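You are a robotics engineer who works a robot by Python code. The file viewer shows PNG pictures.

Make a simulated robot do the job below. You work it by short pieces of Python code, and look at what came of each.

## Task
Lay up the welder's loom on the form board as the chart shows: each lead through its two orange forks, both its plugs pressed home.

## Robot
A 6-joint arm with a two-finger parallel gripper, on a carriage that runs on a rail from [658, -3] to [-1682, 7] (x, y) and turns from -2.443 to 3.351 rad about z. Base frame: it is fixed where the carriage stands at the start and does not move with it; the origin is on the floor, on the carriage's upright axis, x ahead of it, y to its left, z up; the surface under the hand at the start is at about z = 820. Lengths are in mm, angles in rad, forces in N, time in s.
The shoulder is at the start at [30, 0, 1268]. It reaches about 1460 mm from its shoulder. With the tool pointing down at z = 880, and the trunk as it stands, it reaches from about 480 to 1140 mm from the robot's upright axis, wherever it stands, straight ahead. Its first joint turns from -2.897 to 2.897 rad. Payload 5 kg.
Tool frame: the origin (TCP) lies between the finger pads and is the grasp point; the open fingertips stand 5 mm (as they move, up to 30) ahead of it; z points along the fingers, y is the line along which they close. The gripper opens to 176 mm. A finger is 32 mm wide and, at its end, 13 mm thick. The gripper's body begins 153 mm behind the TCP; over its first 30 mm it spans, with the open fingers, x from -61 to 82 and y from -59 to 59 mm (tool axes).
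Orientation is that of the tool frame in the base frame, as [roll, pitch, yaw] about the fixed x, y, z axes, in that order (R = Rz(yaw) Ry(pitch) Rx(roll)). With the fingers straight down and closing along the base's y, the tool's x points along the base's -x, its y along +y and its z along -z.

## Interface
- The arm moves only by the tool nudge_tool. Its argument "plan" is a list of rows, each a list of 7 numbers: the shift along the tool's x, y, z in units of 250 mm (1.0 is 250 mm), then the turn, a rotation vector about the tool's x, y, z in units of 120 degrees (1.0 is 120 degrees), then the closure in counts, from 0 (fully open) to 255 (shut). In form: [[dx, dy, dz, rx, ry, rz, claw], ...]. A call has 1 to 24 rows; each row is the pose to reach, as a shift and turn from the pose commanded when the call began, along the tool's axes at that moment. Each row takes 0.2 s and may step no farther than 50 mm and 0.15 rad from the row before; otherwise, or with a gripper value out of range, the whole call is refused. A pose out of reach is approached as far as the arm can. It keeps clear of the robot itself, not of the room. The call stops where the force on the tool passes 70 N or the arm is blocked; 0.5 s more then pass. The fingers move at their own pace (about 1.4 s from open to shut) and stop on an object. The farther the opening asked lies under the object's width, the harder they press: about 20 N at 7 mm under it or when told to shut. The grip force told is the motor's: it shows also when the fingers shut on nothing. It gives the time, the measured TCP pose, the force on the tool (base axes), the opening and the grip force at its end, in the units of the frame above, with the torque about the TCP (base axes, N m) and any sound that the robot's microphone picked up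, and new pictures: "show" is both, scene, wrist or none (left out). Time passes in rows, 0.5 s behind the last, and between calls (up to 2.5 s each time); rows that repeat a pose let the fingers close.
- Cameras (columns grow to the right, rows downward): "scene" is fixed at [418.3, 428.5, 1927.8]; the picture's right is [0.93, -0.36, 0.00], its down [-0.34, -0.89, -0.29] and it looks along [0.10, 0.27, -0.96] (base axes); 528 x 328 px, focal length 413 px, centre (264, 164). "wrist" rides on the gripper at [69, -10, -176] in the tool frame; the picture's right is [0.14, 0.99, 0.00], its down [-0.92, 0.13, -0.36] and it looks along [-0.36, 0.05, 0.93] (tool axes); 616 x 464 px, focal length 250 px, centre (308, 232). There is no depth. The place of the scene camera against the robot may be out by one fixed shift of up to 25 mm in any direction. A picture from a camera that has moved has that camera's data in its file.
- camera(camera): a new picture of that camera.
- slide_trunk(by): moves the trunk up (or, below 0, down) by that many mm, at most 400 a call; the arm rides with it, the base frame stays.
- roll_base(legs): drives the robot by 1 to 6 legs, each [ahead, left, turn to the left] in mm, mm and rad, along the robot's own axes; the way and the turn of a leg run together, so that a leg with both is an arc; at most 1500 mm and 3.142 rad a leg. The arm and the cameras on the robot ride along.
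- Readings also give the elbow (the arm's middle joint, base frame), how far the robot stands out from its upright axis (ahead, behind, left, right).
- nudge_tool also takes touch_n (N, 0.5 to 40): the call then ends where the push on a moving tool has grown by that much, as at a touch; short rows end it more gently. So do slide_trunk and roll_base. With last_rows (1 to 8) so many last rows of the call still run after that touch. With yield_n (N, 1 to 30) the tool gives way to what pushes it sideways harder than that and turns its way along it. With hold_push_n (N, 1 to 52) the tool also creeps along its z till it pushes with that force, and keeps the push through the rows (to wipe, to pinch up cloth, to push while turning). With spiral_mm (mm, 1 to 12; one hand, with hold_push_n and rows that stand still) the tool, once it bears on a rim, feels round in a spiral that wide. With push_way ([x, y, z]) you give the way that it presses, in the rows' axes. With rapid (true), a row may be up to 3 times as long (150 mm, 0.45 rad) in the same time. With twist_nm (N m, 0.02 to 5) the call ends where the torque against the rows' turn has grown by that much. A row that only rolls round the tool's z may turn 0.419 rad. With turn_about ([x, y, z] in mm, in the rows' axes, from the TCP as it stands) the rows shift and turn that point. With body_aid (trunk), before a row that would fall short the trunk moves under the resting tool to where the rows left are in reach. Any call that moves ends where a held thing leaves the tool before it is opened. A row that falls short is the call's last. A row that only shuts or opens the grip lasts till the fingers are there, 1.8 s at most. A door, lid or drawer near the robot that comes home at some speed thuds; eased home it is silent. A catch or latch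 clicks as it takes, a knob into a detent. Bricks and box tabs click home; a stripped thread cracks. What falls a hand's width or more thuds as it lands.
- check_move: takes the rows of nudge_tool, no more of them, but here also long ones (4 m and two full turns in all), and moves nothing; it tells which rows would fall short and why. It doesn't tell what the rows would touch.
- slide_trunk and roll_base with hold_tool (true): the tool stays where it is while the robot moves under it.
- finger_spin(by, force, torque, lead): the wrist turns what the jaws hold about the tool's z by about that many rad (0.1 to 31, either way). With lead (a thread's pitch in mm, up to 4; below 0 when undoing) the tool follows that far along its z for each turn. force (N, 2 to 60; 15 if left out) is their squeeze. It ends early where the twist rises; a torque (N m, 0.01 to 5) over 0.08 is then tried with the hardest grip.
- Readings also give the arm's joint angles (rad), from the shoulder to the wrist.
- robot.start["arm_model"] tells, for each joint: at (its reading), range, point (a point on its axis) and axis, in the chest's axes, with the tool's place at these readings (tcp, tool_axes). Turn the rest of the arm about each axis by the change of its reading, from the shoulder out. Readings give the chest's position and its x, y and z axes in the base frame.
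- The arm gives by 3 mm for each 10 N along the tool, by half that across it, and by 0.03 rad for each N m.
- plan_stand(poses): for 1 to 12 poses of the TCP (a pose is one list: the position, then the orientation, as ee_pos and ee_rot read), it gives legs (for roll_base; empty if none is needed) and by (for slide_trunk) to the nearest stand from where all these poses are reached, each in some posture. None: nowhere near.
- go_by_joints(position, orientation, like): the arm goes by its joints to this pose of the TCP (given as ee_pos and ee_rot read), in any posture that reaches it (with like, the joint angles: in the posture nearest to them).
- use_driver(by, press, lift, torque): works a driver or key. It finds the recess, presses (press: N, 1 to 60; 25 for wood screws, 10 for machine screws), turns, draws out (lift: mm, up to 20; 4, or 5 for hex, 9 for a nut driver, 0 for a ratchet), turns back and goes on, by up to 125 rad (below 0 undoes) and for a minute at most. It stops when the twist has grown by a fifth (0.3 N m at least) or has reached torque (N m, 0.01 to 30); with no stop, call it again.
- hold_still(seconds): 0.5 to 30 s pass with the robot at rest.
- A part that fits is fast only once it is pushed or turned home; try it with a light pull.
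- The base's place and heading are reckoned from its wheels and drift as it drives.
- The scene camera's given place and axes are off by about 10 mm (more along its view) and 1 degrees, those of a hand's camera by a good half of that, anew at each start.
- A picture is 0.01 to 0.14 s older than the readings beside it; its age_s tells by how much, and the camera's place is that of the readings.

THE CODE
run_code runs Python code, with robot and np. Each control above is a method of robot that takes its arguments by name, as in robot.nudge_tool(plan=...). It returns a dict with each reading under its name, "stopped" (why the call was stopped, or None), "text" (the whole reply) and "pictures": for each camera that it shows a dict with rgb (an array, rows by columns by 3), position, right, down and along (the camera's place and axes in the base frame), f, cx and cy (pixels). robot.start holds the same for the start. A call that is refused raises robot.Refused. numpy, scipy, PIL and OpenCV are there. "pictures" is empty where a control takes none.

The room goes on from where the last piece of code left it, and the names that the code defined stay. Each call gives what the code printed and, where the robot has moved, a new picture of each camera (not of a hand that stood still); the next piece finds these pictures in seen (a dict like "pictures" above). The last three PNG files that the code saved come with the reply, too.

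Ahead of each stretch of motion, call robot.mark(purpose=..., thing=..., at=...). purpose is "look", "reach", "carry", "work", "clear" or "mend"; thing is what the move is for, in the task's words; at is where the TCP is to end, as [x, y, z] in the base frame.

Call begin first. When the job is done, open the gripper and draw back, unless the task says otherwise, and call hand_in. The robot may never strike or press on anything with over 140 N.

Request:
begin()

```text
The code runs in /workdir/runs/start0.
time_s: 0.0
ee_pos: [123.3, 746.7, 1080.3]
ee_rot: [-3.142, -0.001, 3.14]
force: [-0.3, 0.2, -0.2]
wrist_torque: [0.0, 0.0, 0.03]
width: 176.2
grip_force: 0.0
joint angles: [-1.445, 0.649, 0.0, 1.834, 0.0, 0.658, 1.445]
elbow: [82.5, 426.3, 1758.4]
trunk travel left (down, up): [-235.0, 115.0]
robot x, y, heading: [-2.1, -3.2, -0.001]
stands out: [888.0, 1913.0, 866.0, 247.0]
chest position: [-1.3, 0.4, 1268.0]
chest axes: [[1.0, 0.0, 0.0], [0.0, 1.0, 0.0], [0.0, 0.0, 1.0]]
at 0 s; pictures: scene, wrist
```

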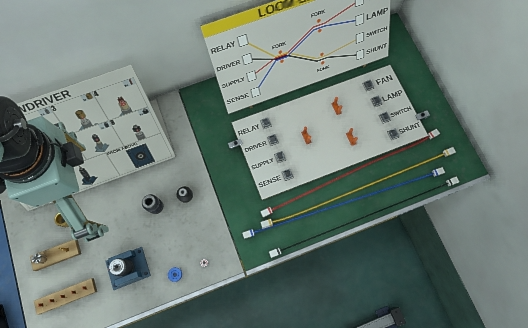

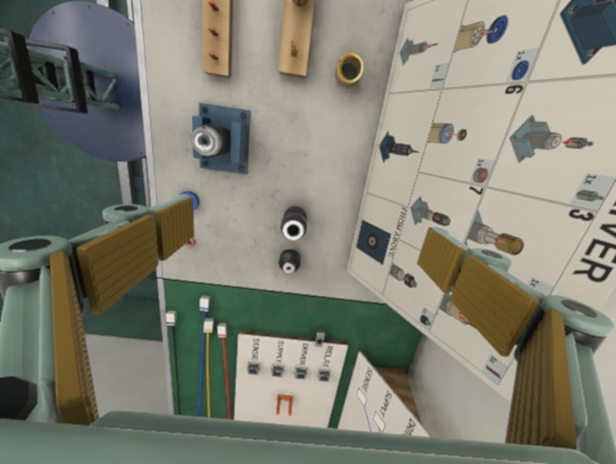

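```python
import numpy as np, cv2
from PIL import Image
s=robot.start
for k,v in s.items():
    if k not in('pictures',): print(k, v)
for k,p in s['pictures'].items():
    print(k,{a:b for a,b in p.items() if a!='rgb'})
def save(name,rgb,box=None,sc=3):
    im=Image.fromarray(rgb)
    if box: im=im.crop(box)
    im=im.resize((im.width*sc,im.height*sc),Image.LANCZOS); im.save(name)
save('a.png',s['pictures']['scene']['rgb'],(190,0,500,280),4)
save('b.png',s['pictures']['scene']['rgb'],(190,0,410,120),6)
```

```text
stopped None
text time_s: 0.0
ee_pos: [123.3, 746.7, 1080.3]
ee_rot: [-3.142, -0.001, 3.14]
force: [-0.3, 0.2, -0.2]
wrist_torque: [0.0, 0.0, 0.03]
width: 176.2
grip_force: 0.0
joint angles: [-1.445, 0.649, 0.0, 1.834, 0.0, 0.658, 1.445]
elbow: [82.5, 426.3, 1758.4]
trunk travel left (down, up): [-235.0, 115.0]
robot x, y, heading: [-2.1, -3.2, -0.001]
stands out: [888.0, 1913.0, 866.0, 247.0]
chest position: [-1.3, 0.4, 1268.0]
chest axes: [[1.0, 0.0, 0.0], [0.0, 1.0, 0.0], [0.0, 0.0, 1.0]]
time_s 0.0
ee_pos [123.3, 746.7, 1080.3]
ee_rot [-3.142, -0.001, 3.14]
force [-0.3, 0.2, -0.2]
wrist_torque [0.0, 0.0, 0.03]
width 176.2
grip_force 0.0
joint angles [-1.445, 0.649, 0.0, 1.834, 0.0, 0.658, 1.445]
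elbow [82.5, 426.3, 1758.4]
trunk travel left (down, up) [-235.0, 115.0]
robot x, y, heading [-2.1, -3.2, -0.001]
stands out [888.0, 1913.0, 866.0, 247.0]
chest position [-1.3, 0.4, 1268.0]
chest axes [[1.0, 0.0, 0.0], [0.0, 1.0, 0.0], [0.0, 0.0, 1.0]]
arm_model {'at': [-1.44583, 0.65014, 0.0, 1.83364, 0.0, 0.65747, 1.44548], 'range': [[-2.86234, 2.86234], [-1.46608, 2.05949], [0.0, 0.0], [0.03491, 2.56563], [-2.86234, 2.86234], [-2.00713, 2.00713], [-3.00197, 3.00197]], 'point': [[30.0, 0.0, -178.0], [30.0, 0.0, 0.0], [44.7, 117.0, 155.1], [83.5, 425.7, 489.9], [99.4, 552.3, 398.3], [123.8, 746.4, 145.2], [123.8, 746.4, 75.2]], 'axis': [[0.0, 0.0, -1.0], [-0.9922, 0.1246, 0.0], [0.0, 0.0, 0.0], [-0.9922, 0.1246, 0.0], [0.0762, 0.6067, -0.7913], [-0.9922, 0.1247, 0.0001], [0.0, 0.0004, -1.0]], 'slides': [False, False, False, False, False, False, False], 'tcp': [123.8, 746.5, -187.8], 'tool_axes': [[-1.0, -0.0002, 0.0], [-0.0002, 1.0, 0.0004], [0.0, 0.0004, -1.0]]}
scene {'position': array([ 418.3,  428.5, 1927.8]), 'right': array([ 0.9331, -0.3597,  0.    ]), 'down': array([-0.3444, -0.8932, -0.2891]), 'along': array([ 0.104 ,  0.2697, -0.9573]), 'f': 412.6, 'cx': 264.0, 'cy': 164.0, 'age_s': 0.083}
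wrist {'position': array([  54.5,  737.7, 1255.9]), 'right': array([-0.1391,  0.9903,  0.001 ]), 'down': array([0.9236, 0.1295, 0.3609]), 'along': array([ 0.3573,  0.0511, -0.9326]), 'f': 249.8, 'cx': 308.0, 'cy': 232.0, 'age_s': 0.05}
at 0 s; pictures: a.png, b.png
```

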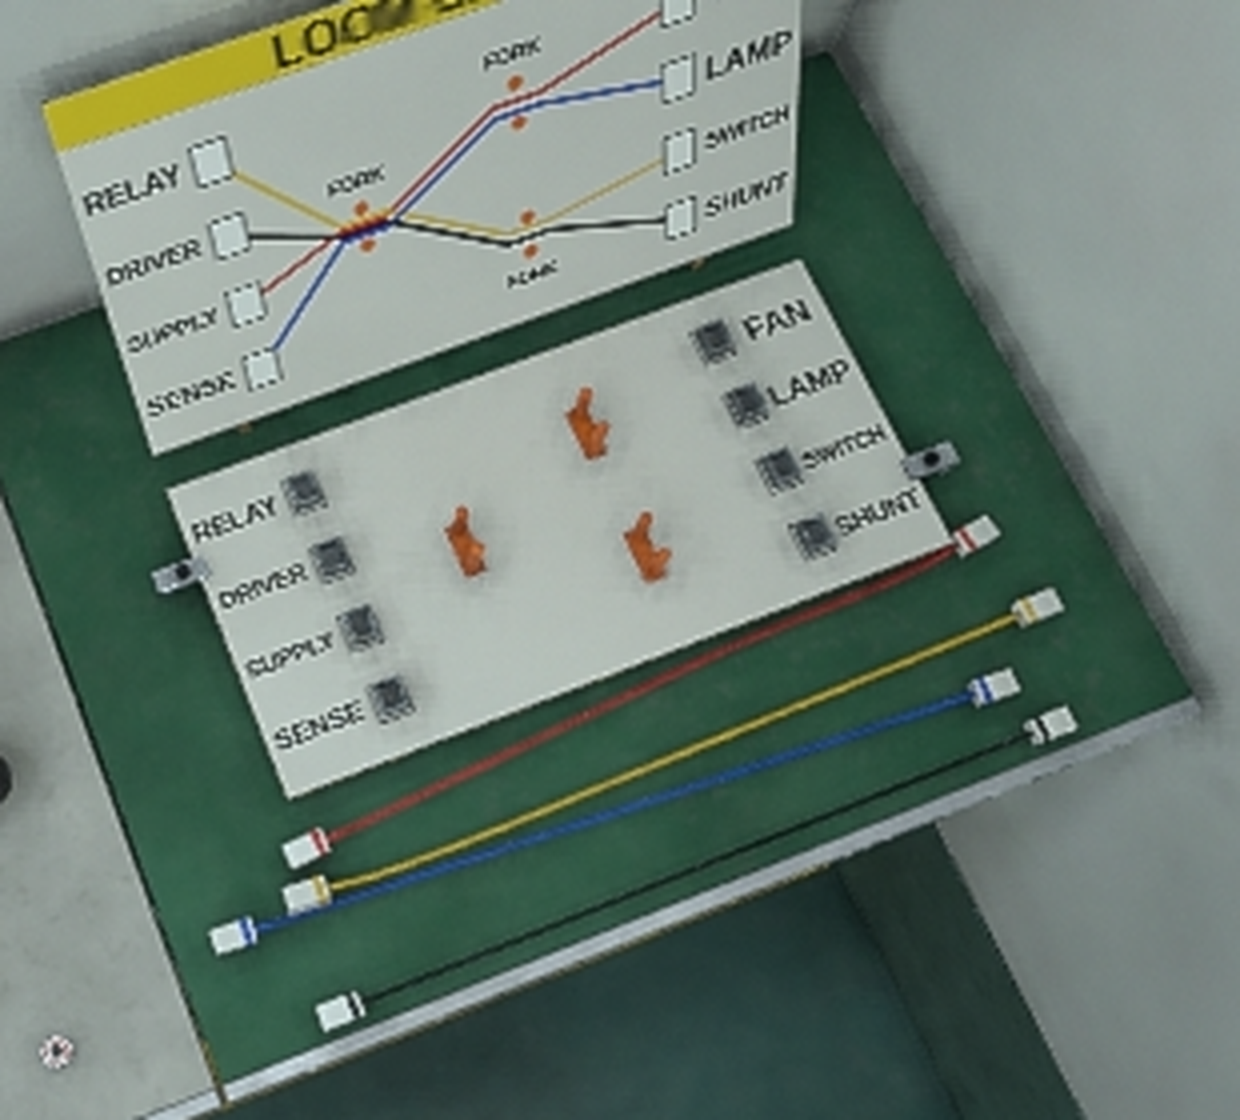

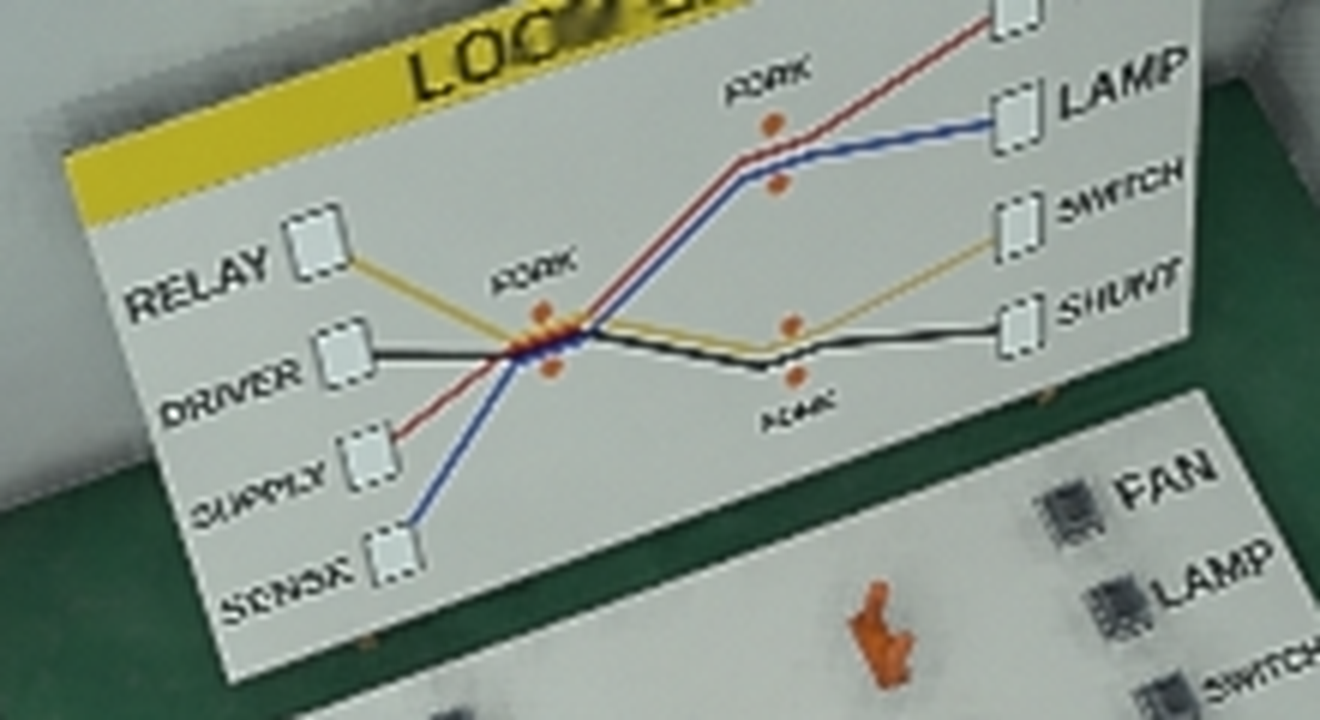

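```python
def ray(p,u,v):
    d=p['along']+p['right']*(u-p['cx'])/p['f']+p['down']*(v-p['cy'])/p['f']
    return d
def onz(p,u,v,z):
    d=ray(p,u,v); t=(z-p['position'][2])/d[2]; return p['position']+t*d
def proj(p,X):
    d=np.array(X,float)-p['position']; a=d@p['along']
    return np.array([p['cx']+p['f']*(d@p['right'])/a, p['cy']+p['f']*(d@p['down'])/a])
S0=s['pictures']['scene'];W0=s['pictures']['wrist']
pts={'RELAY':(303,492),'DRIVER':(332,559),'SUPPLY':(361,628),'SENSE':(391,699),'FAN':(714,341),'LAMP':(746,405),'SWITCH':(779,469),'SHUNT':(812,537),
'f1':(466,548),'fu':(587,430),'fl':(647,553),'rL':(305,848),'rR':(977,536),'yL':(305,893),'yR':(1040,606),'bL':(232,936),'bR':(996,687),'kL':(339,1011),'kR':(1052,724),
'c1':(167,489),'c2':(802,260),'c3':(289,798),'chartBL':(155,455),'chartBR':(793,226),'tabR':(1195,695),'tabL':(222,1085),'tabBR':(832,55)}
for k,(u,v) in pts.items():
    print(k,onz(S0,190+u/4-.5,v/4-.5,825).round(0))
save('a.png',W0['rgb'],(150,270,450,440),4)
ims=[robot.camera(camera='scene')['pictures']['scene']['rgb'].astype(float) for i in range(8)]
m=np.mean(ims,0).astype(np.uint8)
save('b.png',m,(220,50,480,280),5)
```

```text
RELAY [586. 854. 825.]
DRIVER [587. 799. 825.]
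SUPPLY [587. 744. 825.]
SENSE [588. 688. 825.]
FAN [914. 857. 825.]
LAMP [914. 802. 825.]
SWITCH [914. 747. 825.]
SHUNT [913. 691. 825.]
f1 [679. 773. 825.]
fu [797. 825. 825.]
fl [798. 723. 825.]
rL [494. 613. 825.]
rR [1023.  650.  825.]
yL [483. 584. 825.]
yR [1040.  587.  825.]
bL [428. 575. 825.]
bR [983. 545. 825.]
kL [476. 504. 825.]
kR [1006.  508.  825.]
c1 [496. 892. 825.]
c2 [1005.  895.  825.]
c3 [497. 649. 825.]
chartBL [497. 920. 825.]
chartBR [1011.  923.  825.]
tabR [1109.  490.  825.]
tabL [388. 487. 825.]
tabBR [1107. 1050.  825.]
at 0 s; pictures: a.png, b.png
```

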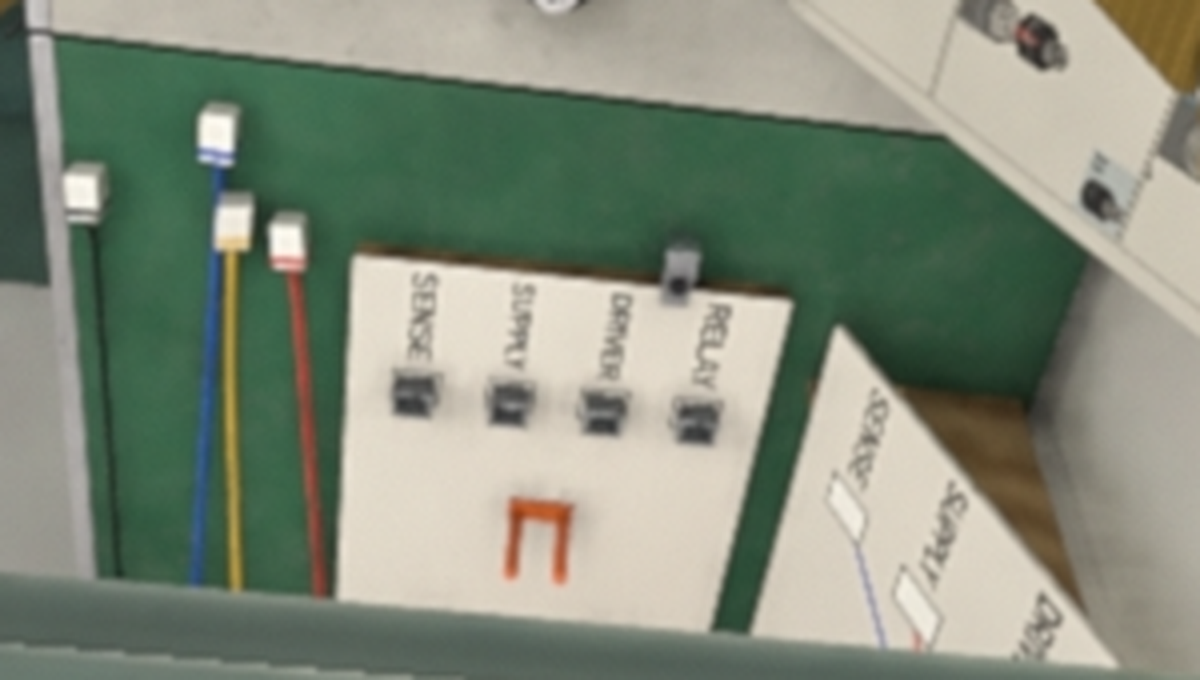

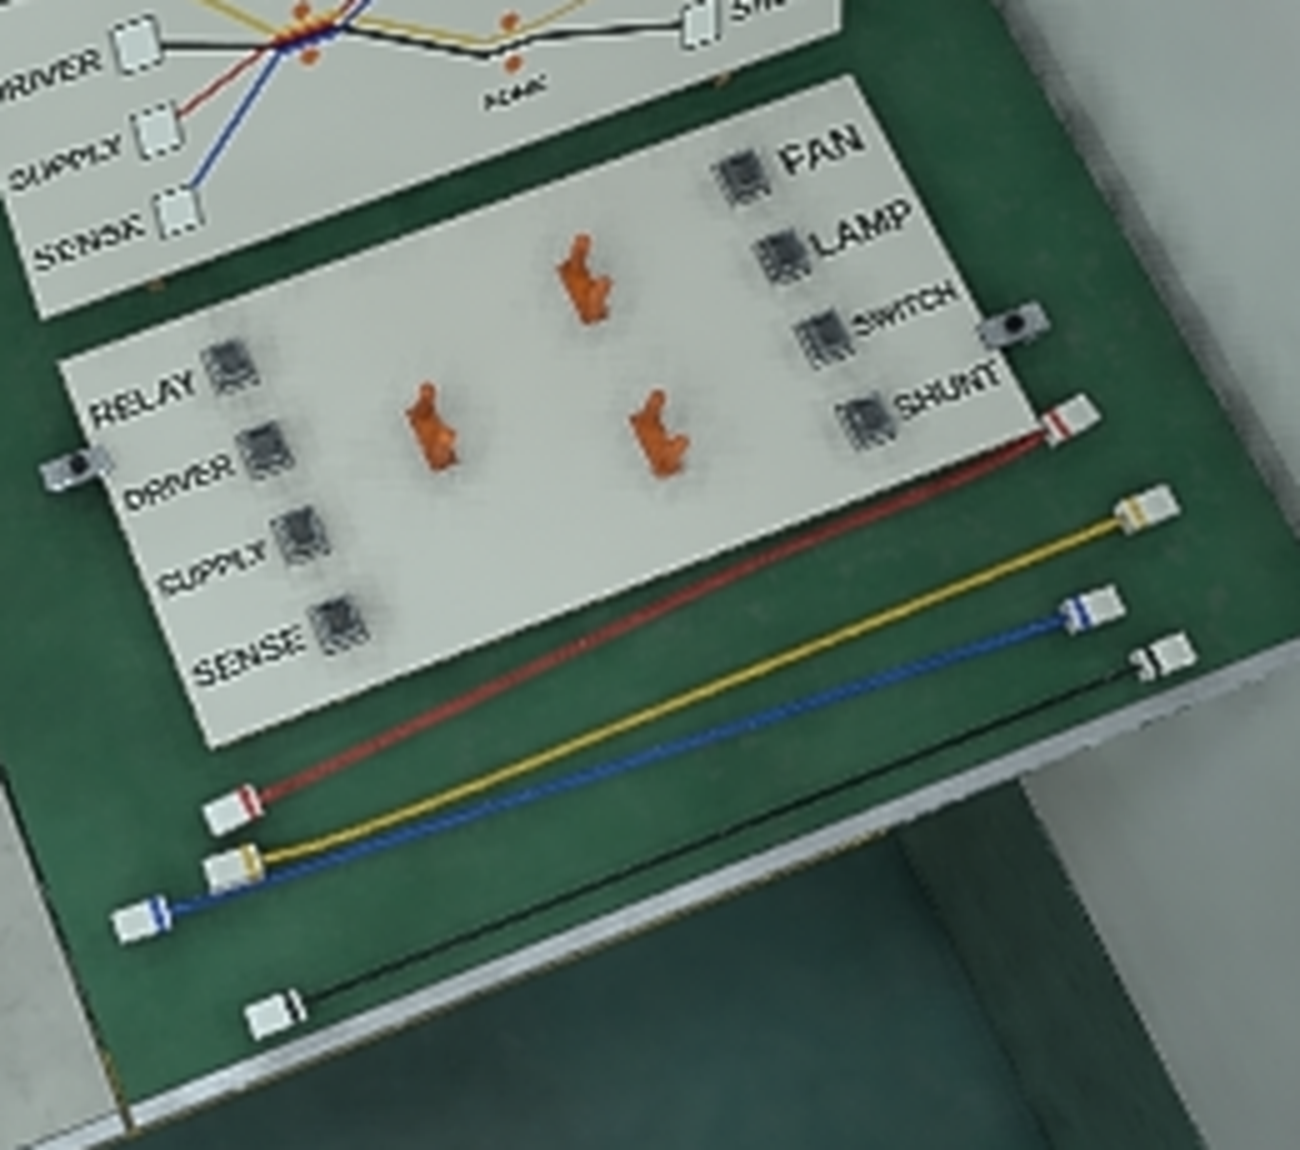

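```python
def tri(obs):
    A=np.zeros((3,3));b=np.zeros(3)
    for p,u,v in obs:
        d=ray(p,u,v);d=d/np.linalg.norm(d);M=np.eye(3)-np.outer(d,d);A+=M;b+=M@p['position']
    X=np.linalg.solve(A,b)
    return X,[ (proj(p,X)-[u,v]).round(1) for p,u,v in obs]
d=ray(S0,190+45/4-.5,102/4-.5);print(S0['position']+d*(497-S0['position'][0])/d[0])
def sc(u,v): return (S0,190+u/4-.5,v/4-.5)
def wr(u,v): return (W0,150+u/4-.5,270+v/4-.5)
print('c1',tri([sc(167,489),wr(793,298)]))
print('c3',tri([sc(289,798),wr(352,255)]))
print('chartBL',tri([sc(155,455),wr(838,325)]))
print('bL',tri([sc(228,937),wr(217,135)]))
print('kL',tri([sc(335,1013),wr(83,192)]))
print('prong',tri([sc(462,512),wr(561,577)]),tri([sc(479,551),wr(511,573)]))
print('sense',tri([sc(391,697),wr(413,400)]))
P=[[494,613,860,np.pi,0,np.pi],[476,504,860,np.pi,0,np.pi],[1040,587,860,np.pi,0,np.pi],[914,857,870,np.pi,0,np.pi],[587,854,870,np.pi,0,np.pi],[1050,800,1000,np.pi,0,np.pi]]
print(robot.plan_stand(poses=P))
```

```text
[ 497.         1068.20067275 1048.72193471]
c1 (array([497.09766919, 898.02768768, 802.13557701]), [array([0.3, 1. ]), array([1.2, 0.6])])
c3 (array([494.42811304, 644.45749442, 811.58431961]), [array([-0.2,  2.7]), array([2.6, 1.8])])
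chartBL (array([497.04430774, 920.83132994, 818.29500343]), [array([0.2, 0.6]), array([0.8, 0.4])])
bL (array([421.05455835, 570.38278482, 813.54256819]), [array([-0.6,  2.8]), array([2.9, 2.2])])
kL (array([469.16423927, 497.87784531, 814.03353195]), [array([-0.7,  3. ]), array([3. , 2.2])])
prong (array([678.96070872, 784.9528674 , 855.03416682]), [array([0.3, 1.3]), array([1.4, 0.9])]) (array([678.68554289, 754.41277248, 855.36735012]), [array([0.2, 1.2]), array([1.2, 0.8])])
sense (array([586.60600653, 685.18439495, 822.80099514]), [array([0.1, 1.9]), array([1.8, 1.2])])
{'stopped': None, 'text': 'legs: [[603.8, -2.4, 0.0]]\nby: 0.0', 'legs': [[603.8, -2.4, 0.0]], 'by': 0.0, 'pictures': {}}
at 0 s; pictures: scene, wrist
```

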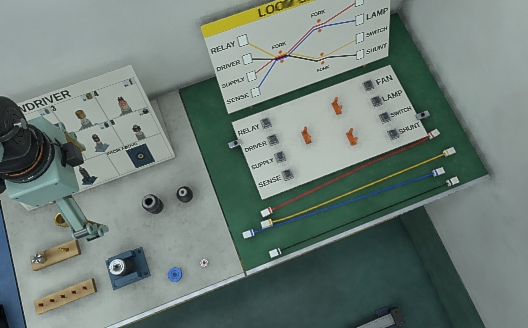

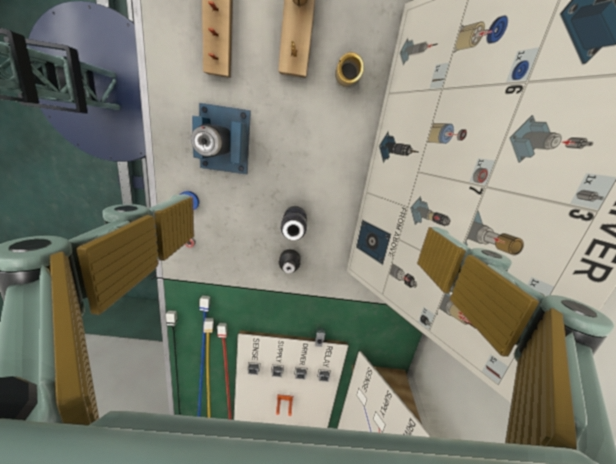

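```python
robot.mark(purpose='reach',thing='form board and leads',at=[733,745,1080])
r=robot.roll_base(legs=[[610,-2.4,0]])
print(r['text'])
W1=robot.camera(camera='wrist')['pictures']['wrist']
def avg(cam,n=6):
    ps=[robot.camera(camera=cam)['pictures'][cam] for i in range(n)]
    p=dict(ps[-1]);p['rgb']=np.mean([q['rgb'].astype(float) for q in ps],0).round().astype(np.uint8);return p
W1=avg('wrist');S1=avg('scene')
save('a.png',W1['rgb'],None,2)
print({a:b for a,b in W1.items() if a!='rgb'})
```

```text
time_s: 3.7
ee_pos: [734.0, 742.1, 1079.2]
ee_rot: [3.142, 0.001, 3.132]
force: [1.2, -0.1, -0.3]
wrist_torque: [-0.01, 0.01, 0.01]
width: 176.2
grip_force: 0.1
joint angles: [-1.445, 0.651, 0.0, 1.834, 0.0, 0.658, 1.445]
elbow: [692.1, 424.3, 1759.3]
trunk travel left (down, up): [-235.0, 115.0]
robot x, y, heading: [598.7, -5.1, -0.015]
stands out: [285.0, 2516.0, 866.0, 247.0]
chest position: [603.6, -1.4, 1266.8]
chest axes: [[1.0, -0.0099, 0.0], [0.0099, 1.0, 0.0], [0.0, 0.0, 1.0]]
{'position': array([ 665.2,  733.8, 1256.8]), 'right': array([-1.270e-01,  9.919e-01, -4.000e-04]), 'down': array([0.9253, 0.1187, 0.3604]), 'along': array([ 0.3575,  0.0454, -0.9328]), 'f': 249.8, 'cx': 308.0, 'cy': 232.0, 'age_s': 0.045}
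at 4 s; pictures: scene, wrist, a.png
```

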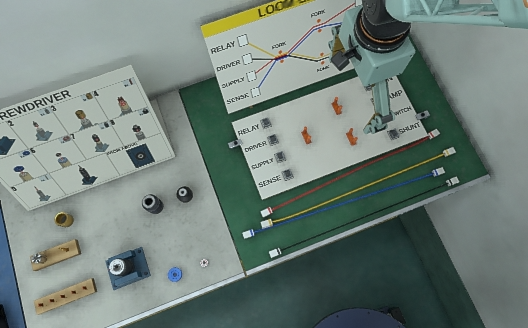

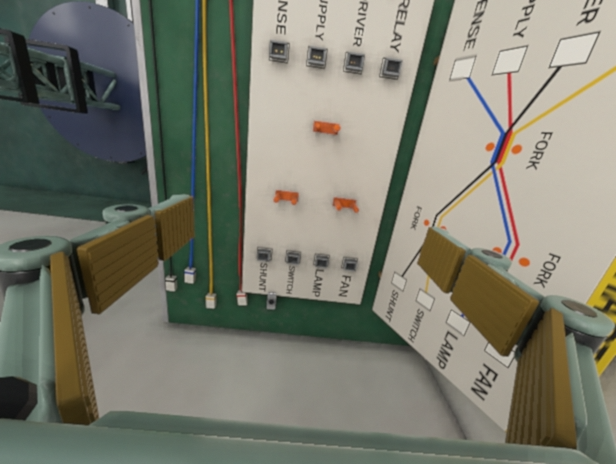

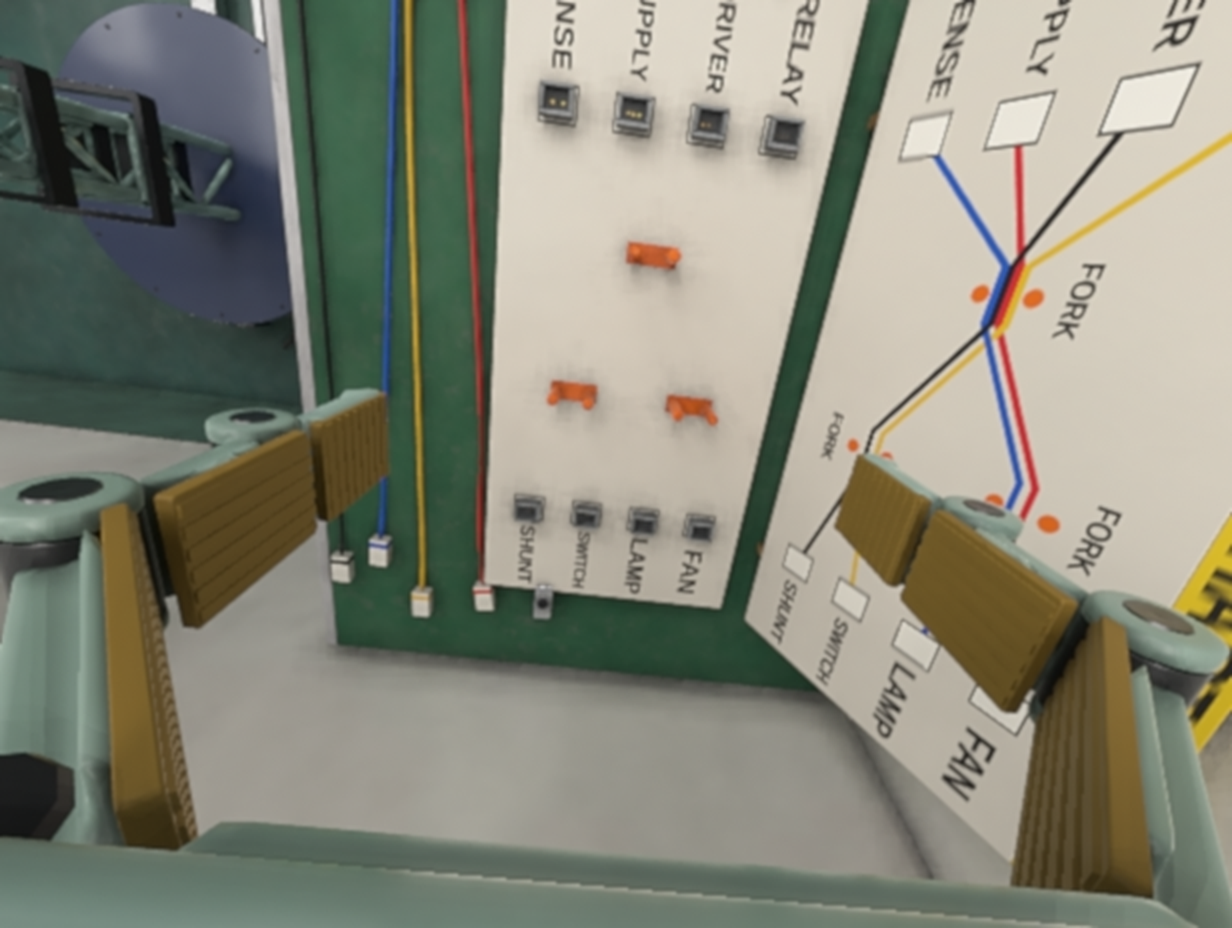

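```python
save('a.png',W1['rgb'],(255,30,415,140),8)
save('b.png',W1['rgb'],(155,180,385,320),6)
```

```text
at 4 s; pictures: a.png, b.png
```

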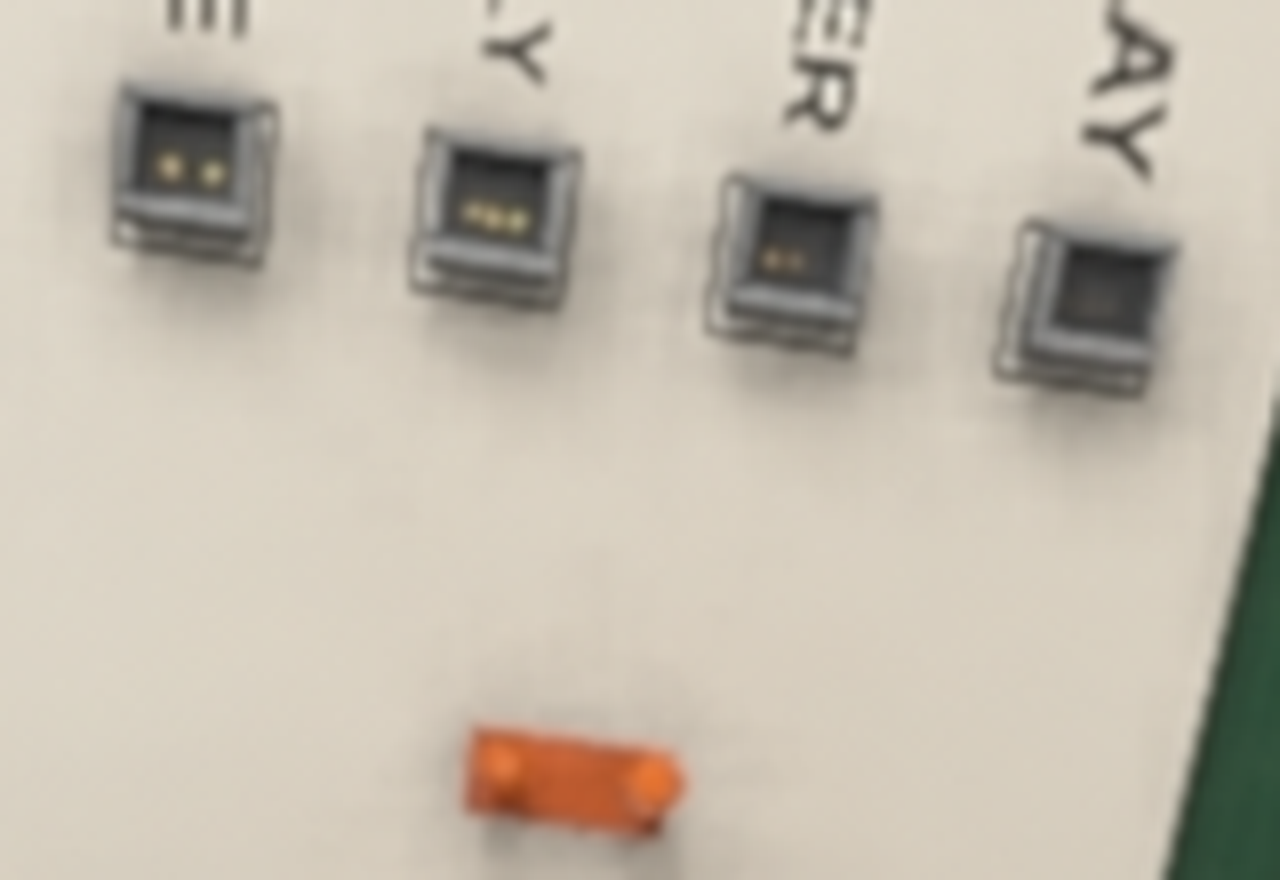

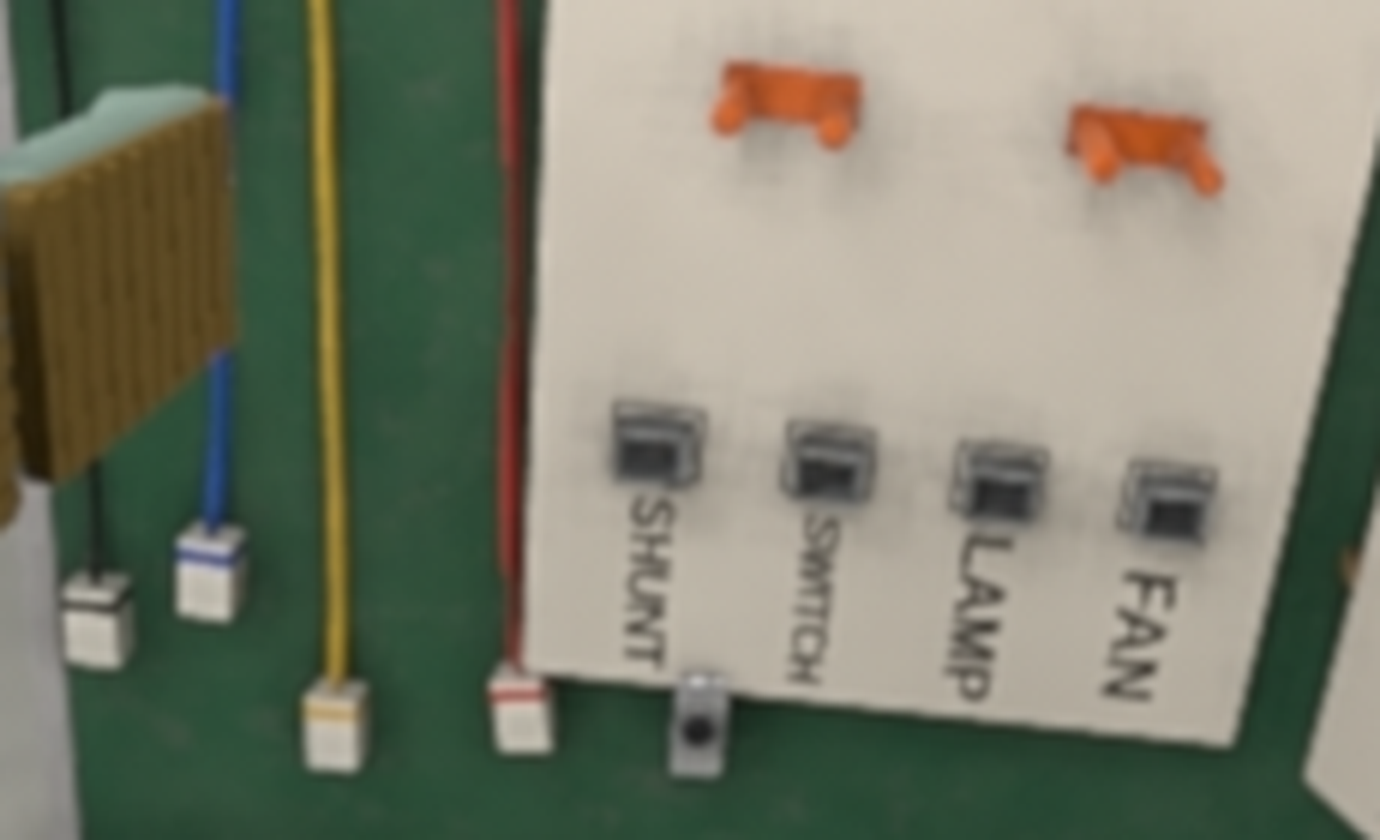

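```python
save('a.png',S0['rgb'],(330,0,528,328),3)
save('b.png',W1['rgb'],(130,180,230,280),10)
save('c.png',W1['rgb'],(400,210,500,310),10)
for u,v in [(400,218),(435,275),(462,325)]:
    print(onz(S0,u,v,0))
for u,v in [(20,210),(150,222)]:
    print(onz(W1,u,v,0),onz(W1,u,v,100))
for u,v in [(169,321),(372,342)]:
    print(onz(W1,u,v,812))
```

```text
[1128.27520788  494.82480757    0.        ]
[1159.68754371  205.61857       0.        ]
[1170.23036685  -24.48373256    0.        ]
[1215.89057328 -711.44998615    0.        ] [1172.07369126 -596.45555695  100.        ]
[1197.11359918  -44.89879104    0.        ] [1154.79074756   17.06005611  100.        ]
[1084.37238358  477.01792796  812.        ]
[1085.99642167  935.91899176  812.        ]
at 4 s; pictures: a.png, b.png, c.png
```

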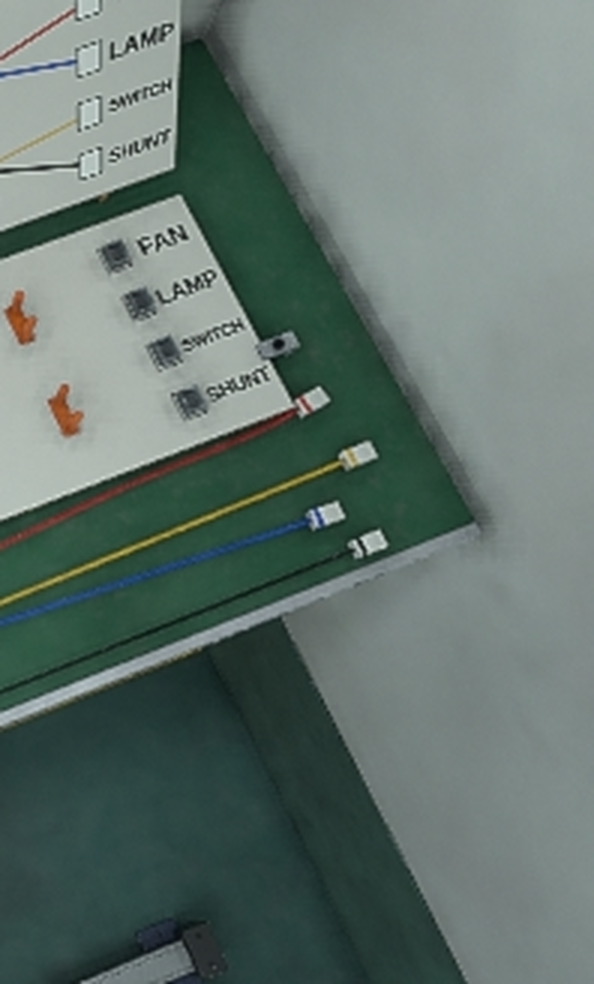

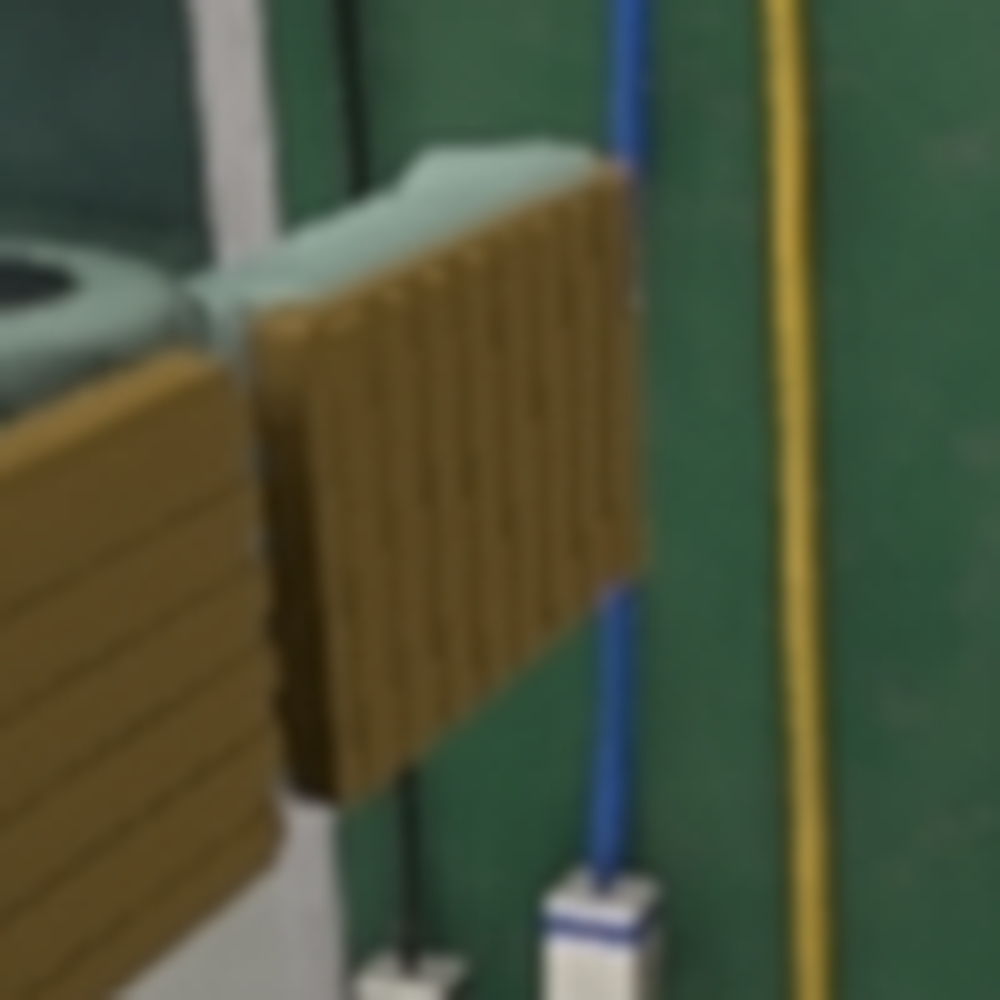

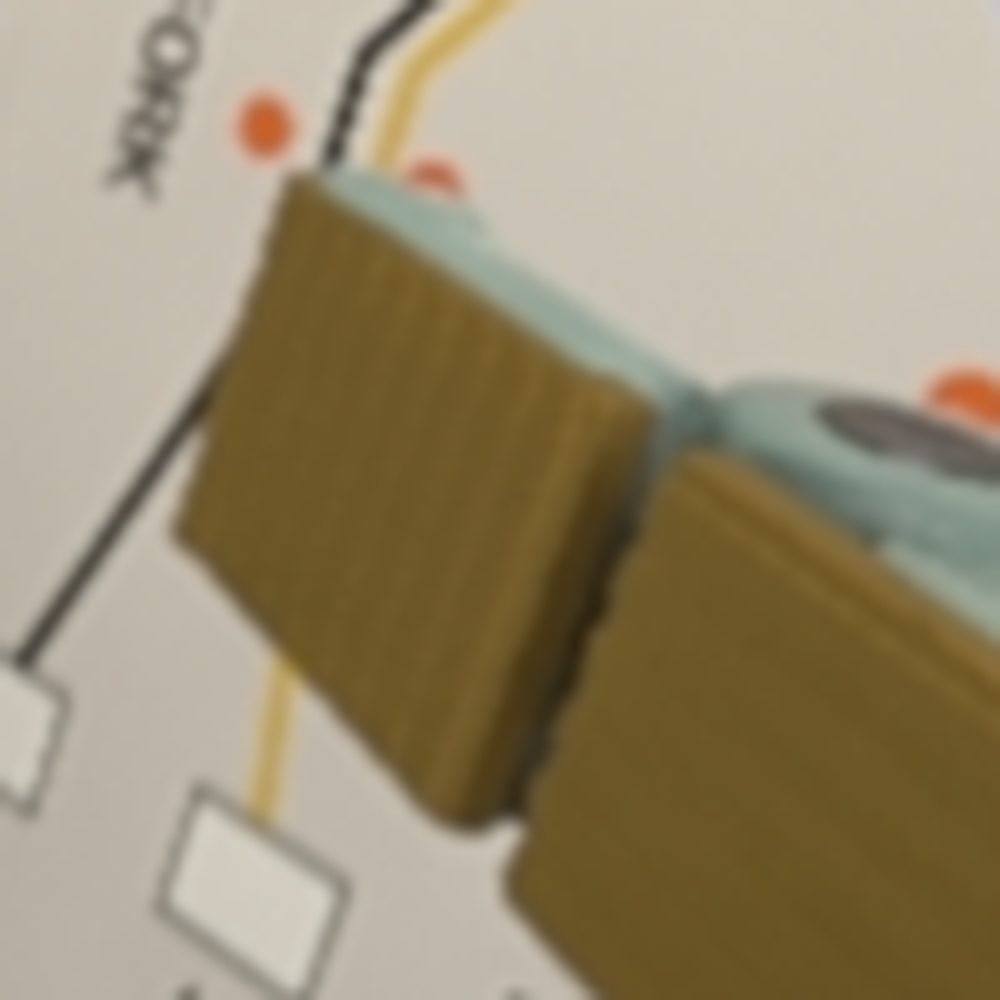

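```python
from scipy.spatial.transform import Rotation as Ro, Slerp
from scipy.optimize import least_squares
AM=s['arm_model']
def fk(q,chest):
    R=np.eye(3);t=np.zeros(3);pts=[]
    for i in range(7):
        p=np.array(AM['point'][i]);a=np.array(AM['axis'][i]);pts.append(R@p+t)
        if np.linalg.norm(a)<.5: continue
        Ri=Ro.from_rotvec(a/np.linalg.norm(a)*(q[i]-AM['at'][i])).as_matrix()
        t=t+R@(p-Ri@p);R=R@Ri
    cp,cR=chest
    return cp+cR@(R@np.array(AM['tcp'])+t), cR@R@np.array(AM['tool_axes']).T, [cp+cR@p for p in pts]
chest=(np.array(r['chest position']),np.array(r['chest axes']).T)
def ik(p,R,q0):
    idx=[0,1,3,4,5,6]
    def f(x):
        q=np.zeros(7);q[idx]=x;P,Q,_=fk(q,chest)
        return np.r_[P-p,300*Ro.from_matrix(Q@R.T).as_rotvec()]
    o=least_squares(f,np.array(q0)[idx]);q=np.zeros(7);q[idx]=o.x;return q,np.linalg.norm(o.fun)
def ori(yaw,pitch,roll=0):
    # yaw: heading (deg) of the camera side; pitch (deg) > 0: fingers point toward that heading
    B=np.diag([1.,-1,-1])
    return Ro.from_euler('z',yaw,degrees=True).as_matrix()@Ro.from_euler('y',-pitch,degrees=True).as_matrix()@Ro.from_euler('x',roll,degrees=True).as_matrix()@B
def pose(r): return np.array(r['ee_pos'],float),Ro.from_euler('xyz',r['ee_rot']).as_matrix()
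print(fk(r['joint angles'],chest)[0],pose(r)[0]); print(ori(180,0).round(2),ori(0,70).round(2))
keys=[([734,742,1079],180,0),([990,650,930],360,70),([995,650,845],360,70),([930,857,900],360,-20),([900,800,1020],330,0),([530,613,930],180,60),([520,613,845],180,60),([450,700,950],180,20),([575,744,890],180,-30)]
q=r['joint angles']
for a,b in zip(keys[:-1],keys[1:]):
    for t in np.linspace(0,1,13)[1:]:
        q,e=ik(np.array(a[0])*(1-t)+np.array(b[0])*t,ori(a[1]*(1-t)+b[1]*t,a[2]*(1-t)+b[2]*t),q)
        if round(t*12)%4==0: print(b if t==1 else '',q.round(2),round(e,1),fk(q,chest)[2][3].round(),fk(q,chest)[2][5].round())
```

```text
[ 735.33036128  743.21309053 1078.23709888] [ 734.   742.1 1079.2]
[[-1.  0.  0.]
 [ 0.  1.  0.]
 [ 0.  0. -1.]] [[ 0.34  0.    0.94]
 [ 0.   -1.    0.  ]
 [ 0.94  0.   -0.34]]
 [-1.29  0.86  0.    1.56  0.1   1.12  0.17] 0.0 [ 785.  496. 1659.] [ 885.  826. 1335.]
 [-1.41  1.04  0.    1.45 -0.49  1.36 -0.41] 0.0 [ 730.  574. 1555.] [ 784.  890. 1208.]
([990, 650, 930], 360, 70) [-1.51  1.11  0.    2.02 -1.63  1.22 -0.01] 0.0 [ 674.  600. 1514.] [ 677.  650. 1044.]
 [-1.51  1.16  0.    1.99 -1.64  1.22  0.01] 0.0 [ 676.  610. 1486.] [ 679.  650. 1016.]
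 [-1.51  1.2   0.    1.97 -1.65  1.22  0.03] 0.0 [ 678.  619. 1459.] [680. 650. 987.]
([995, 650, 845], 360, 70) [-1.51  1.25  0.    1.94 -1.66  1.23  0.05] 0.0 [ 680.  627. 1431.] [682. 650. 959.]
 [-1.41  1.03  0.    1.88 -1.46  0.69 -0.37] 0.0 [ 733.  568. 1566.] [ 759.  719. 1118.]
 [-1.26  0.97  0.    1.66 -0.36  0.49 -1.57] 0.0 [ 809.  531. 1597.] [ 894.  788. 1210.]
([930, 857, 900], 360, -20) [-1.13  1.09  0.    1.3   0.39  0.95 -2.28] 0.0 [ 891.  537. 1526.] [1044.  857. 1213.]
 [-1.17  0.98  0.    1.46  0.32  0.79 -2.05] 0.0 [ 860.  514. 1593.] [ 996.  825. 1264.]
 [-1.21  0.88  0.    1.57  0.18  0.7  -1.73] 0.0 [ 825.  493. 1644.] [ 946.  806. 1311.]
([900, 800, 1020], 330, 0) [-1.26  0.81  0.    1.62 -0.    0.71 -1.37] 0.0 [ 792.  476. 1680.] [ 900.  800. 1353.]
 [-1.44  0.89  0.    1.58 -0.13  1.01 -0.23] 0.0 [ 710.  525. 1643.] [ 757.  850. 1303.]
 [-1.4   0.98  0.    1.59  0.34  1.22  0.28] 0.0 [ 738.  555. 1589.] [ 791.  839. 1215.]
([530, 613, 930], 180, 60) [-1.29  1.03  0.    2.08  1.26  1.06  0.04] 0.0 [ 800.  553. 1565.] [ 818.  613. 1096.]
 [-1.29  1.07  0.    2.06  1.28  1.05  0.01] 0.0 [ 801.  566. 1538.] [ 815.  613. 1068.]
 [-1.3   1.12  0.    2.04  1.3   1.04 -0.02] 0.0 [ 802.  578. 1511.] [ 812.  613. 1040.]
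([520, 613, 845], 180, 60) [-1.3   1.16  0.    2.02  1.32  1.04 -0.05] 0.0 [ 802.  589. 1483.] [ 808.  613. 1011.]
 [-1.42  1.01  0.    2.06  1.34  0.83  0.1 ] 0.0 [ 726.  565. 1574.] [ 739.  642. 1108.]
 [-1.55  0.88  0.    2.05  1.23  0.62  0.37] 0.0 [ 652.  529. 1644.] [ 656.  671. 1193.]
([450, 700, 950], 180, 20) [-1.68  0.8   0.    1.98  0.85  0.47  0.88] 0.0 [ 584.  493. 1687.] [ 564.  700. 1263.]
 [-1.75  0.82  0.    1.93  0.15  0.39  1.6 ] 0.0 [ 549.  495. 1679.] [ 511.  715. 1262.]
 [-1.82  0.87  0.    1.87 -0.48  0.51  2.24] 0.0 [ 510.  510. 1649.] [ 457.  729. 1234.]
([575, 744, 890], 180, -30) [-1.87  0.97  0.    1.79 -0.81  0.72  2.57] 0.0 [ 471.  535. 1598.] [ 408.  744. 1178.]
at 4 s; pictures: none, as the robot has not moved
```

```python
class St: pass
st=St(); st.p,st.R=pose(r); st.yaw=180-0.5; st.pitch=0; st.roll=0; st.claw=0; st.last=r
def rows_from(poses,p0,R0):
    out=[]
    for p,R,c in poses:
        out.append(list(R0.T@(p-p0)/250)+list(Ro.from_matrix(R0.T@R).as_rotvec()/np.radians(120))+[float(c)])
    return [[float(x) for x in row] for row in out]
def plan_path(keys,step=35,rstep=0.135,ease=True,nmin=1):
    # keys: (pos,yaw,pitch,claw[,roll]); flowing path through them
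    K=[np.r_[st.p,st.yaw,st.pitch,st.claw,st.roll]]+[np.r_[np.array(k[0],float),k[1],k[2],k[3],k[4] if len(k)>4 else 0] for k in keys]
    K=np.array(K)
    def cost(a,b): return max(np.linalg.norm(b[:3]-a[:3])/step,np.radians(np.linalg.norm((b-a)[[3,4,6]]))/rstep,1e-3)
    T=np.r_[0,np.cumsum([cost(a,b) for a,b in zip(K[:-1],K[1:])])]
    if len(K)>2:
        from scipy.interpolate import PchipInterpolator
        f=PchipInterpolator(T,K)
    else: f=lambda t:K[0]+np.outer(t,K[1]-K[0])/T[-1]
    D=f(np.linspace(0,T[-1],400)); C=np.r_[0,np.cumsum([cost(a,b) if cost(a,b)>1e-3 else 1e-6 for a,b in zip(D[:-1],D[1:])])]
    if C[-1]<1e-2: C=np.linspace(0,1e-2,400)
    n=max(nmin,int(np.ceil(C[-1]+(1 if ease and C[-1]>1.5 else 0))))
    w=np.ones(n)
    if ease and n>2: w[0]=w[-1]=.5
    u=np.cumsum(w)/w.sum()*C[-1]
    return np.array([[np.interp(x,C,D[:,j]) for j in range(7)] for x in u])
def brief(r):
    print('t',r['time_s'],'pos',r['ee_pos'],'F',r['force'],'T',r['wrist_torque'],'w',r['width'],'gf',r['grip_force'],'stop',r['stopped'])
    known=('time_s','ee_pos','ee_rot','force','wrist_torque','width','grip_force','joint angles','elbow','trunk travel','robot x','stands out','chest ')
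    for l in r['text'].split('\n'):
        if not l.startswith(known): print('   >',l)
def resync(r):
    p,R=pose(r); st.p=p; st.R=R
    M=R@np.diag([1.,-1,-1]); y,pt,ro=Ro.from_matrix(M).as_euler('ZYX',degrees=True)
    y+=360*round((st.yaw-y)/360); st.yaw,st.pitch,st.roll=y,-pt,ro
def run(V,**kw):
    n=len(V); nc=int(np.ceil(n/24)); 
    for ch in np.array_split(V,nc):
        ps=[(v[:3],ori(v[3],v[4],v[6]),v[5]) for v in ch]
        r=robot.nudge_tool(plan=rows_from(ps,st.p,st.R),**kw)
        v=ch[-1]; st.p=v[:3].copy();st.R=ps[-1][1];st.yaw,st.pitch,st.claw,st.roll=v[3:7]; st.last=r
        brief(r)
        if r['stopped']:
            resync(r); break
    p,R=pose(r); print('   err',(p-st.p).round(1),np.degrees(Ro.from_matrix(R@st.R.T).as_rotvec()).round(2),'q',r['joint angles'])
    return r
def go(keys,step=35,rstep=0.135,ease=True,nmin=1,**kw): return run(plan_path(keys,step,rstep,ease,nmin),**kw)
def check(keys,**kw):
    V=plan_path(keys,**kw); print(len(V),'rows')
    V=V[np.unique(np.linspace(0,len(V)-1,min(24,len(V))).round().astype(int))]
    print(robot.check_move(plan=rows_from([(v[:3],ori(v[3],v[4],v[6]),v[5]) for v in V],st.p,st.R))['text'])
def shot(n=6):
    p=avg('wrist',n); p['tp'],p['tR']=pose(st.last); p['w']=st.last['width']; return p
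W1['tp'],W1['tR']=pose(r); W1['w']=176.2
resync(r); print(st.yaw,st.pitch,st.roll)
k=[([930,700,960],335,25,200)]
check(k)
robot.mark(purpose='reach',thing="red lead's right plug",at=[995,648,845])
r=go(k)
W2=shot(); S2=avg('scene'); save('a.png',W2['rgb'],None,2)
```

```text
179.45038143497385 -0.057295779513088736 0.023339230104653715
22 rows
every row is in reach
t 8.7 pos [931.5, 701.1, 961.1] F [-0.1, -0.1, 1.0] T [0.03, -0.04, 0.01] w 37.5 gf 0.0 stop None
   > joints allow a turn about the tool's z of: [3.665, -2.094]
   err [1.5 1.1 1.1] [ 0.3   0.07 -0.04] q [-1.361, 0.859, 0.0, 1.796, -0.686, 0.705, -0.773]
at 9 s; pictures: scene, wrist, a.png
```

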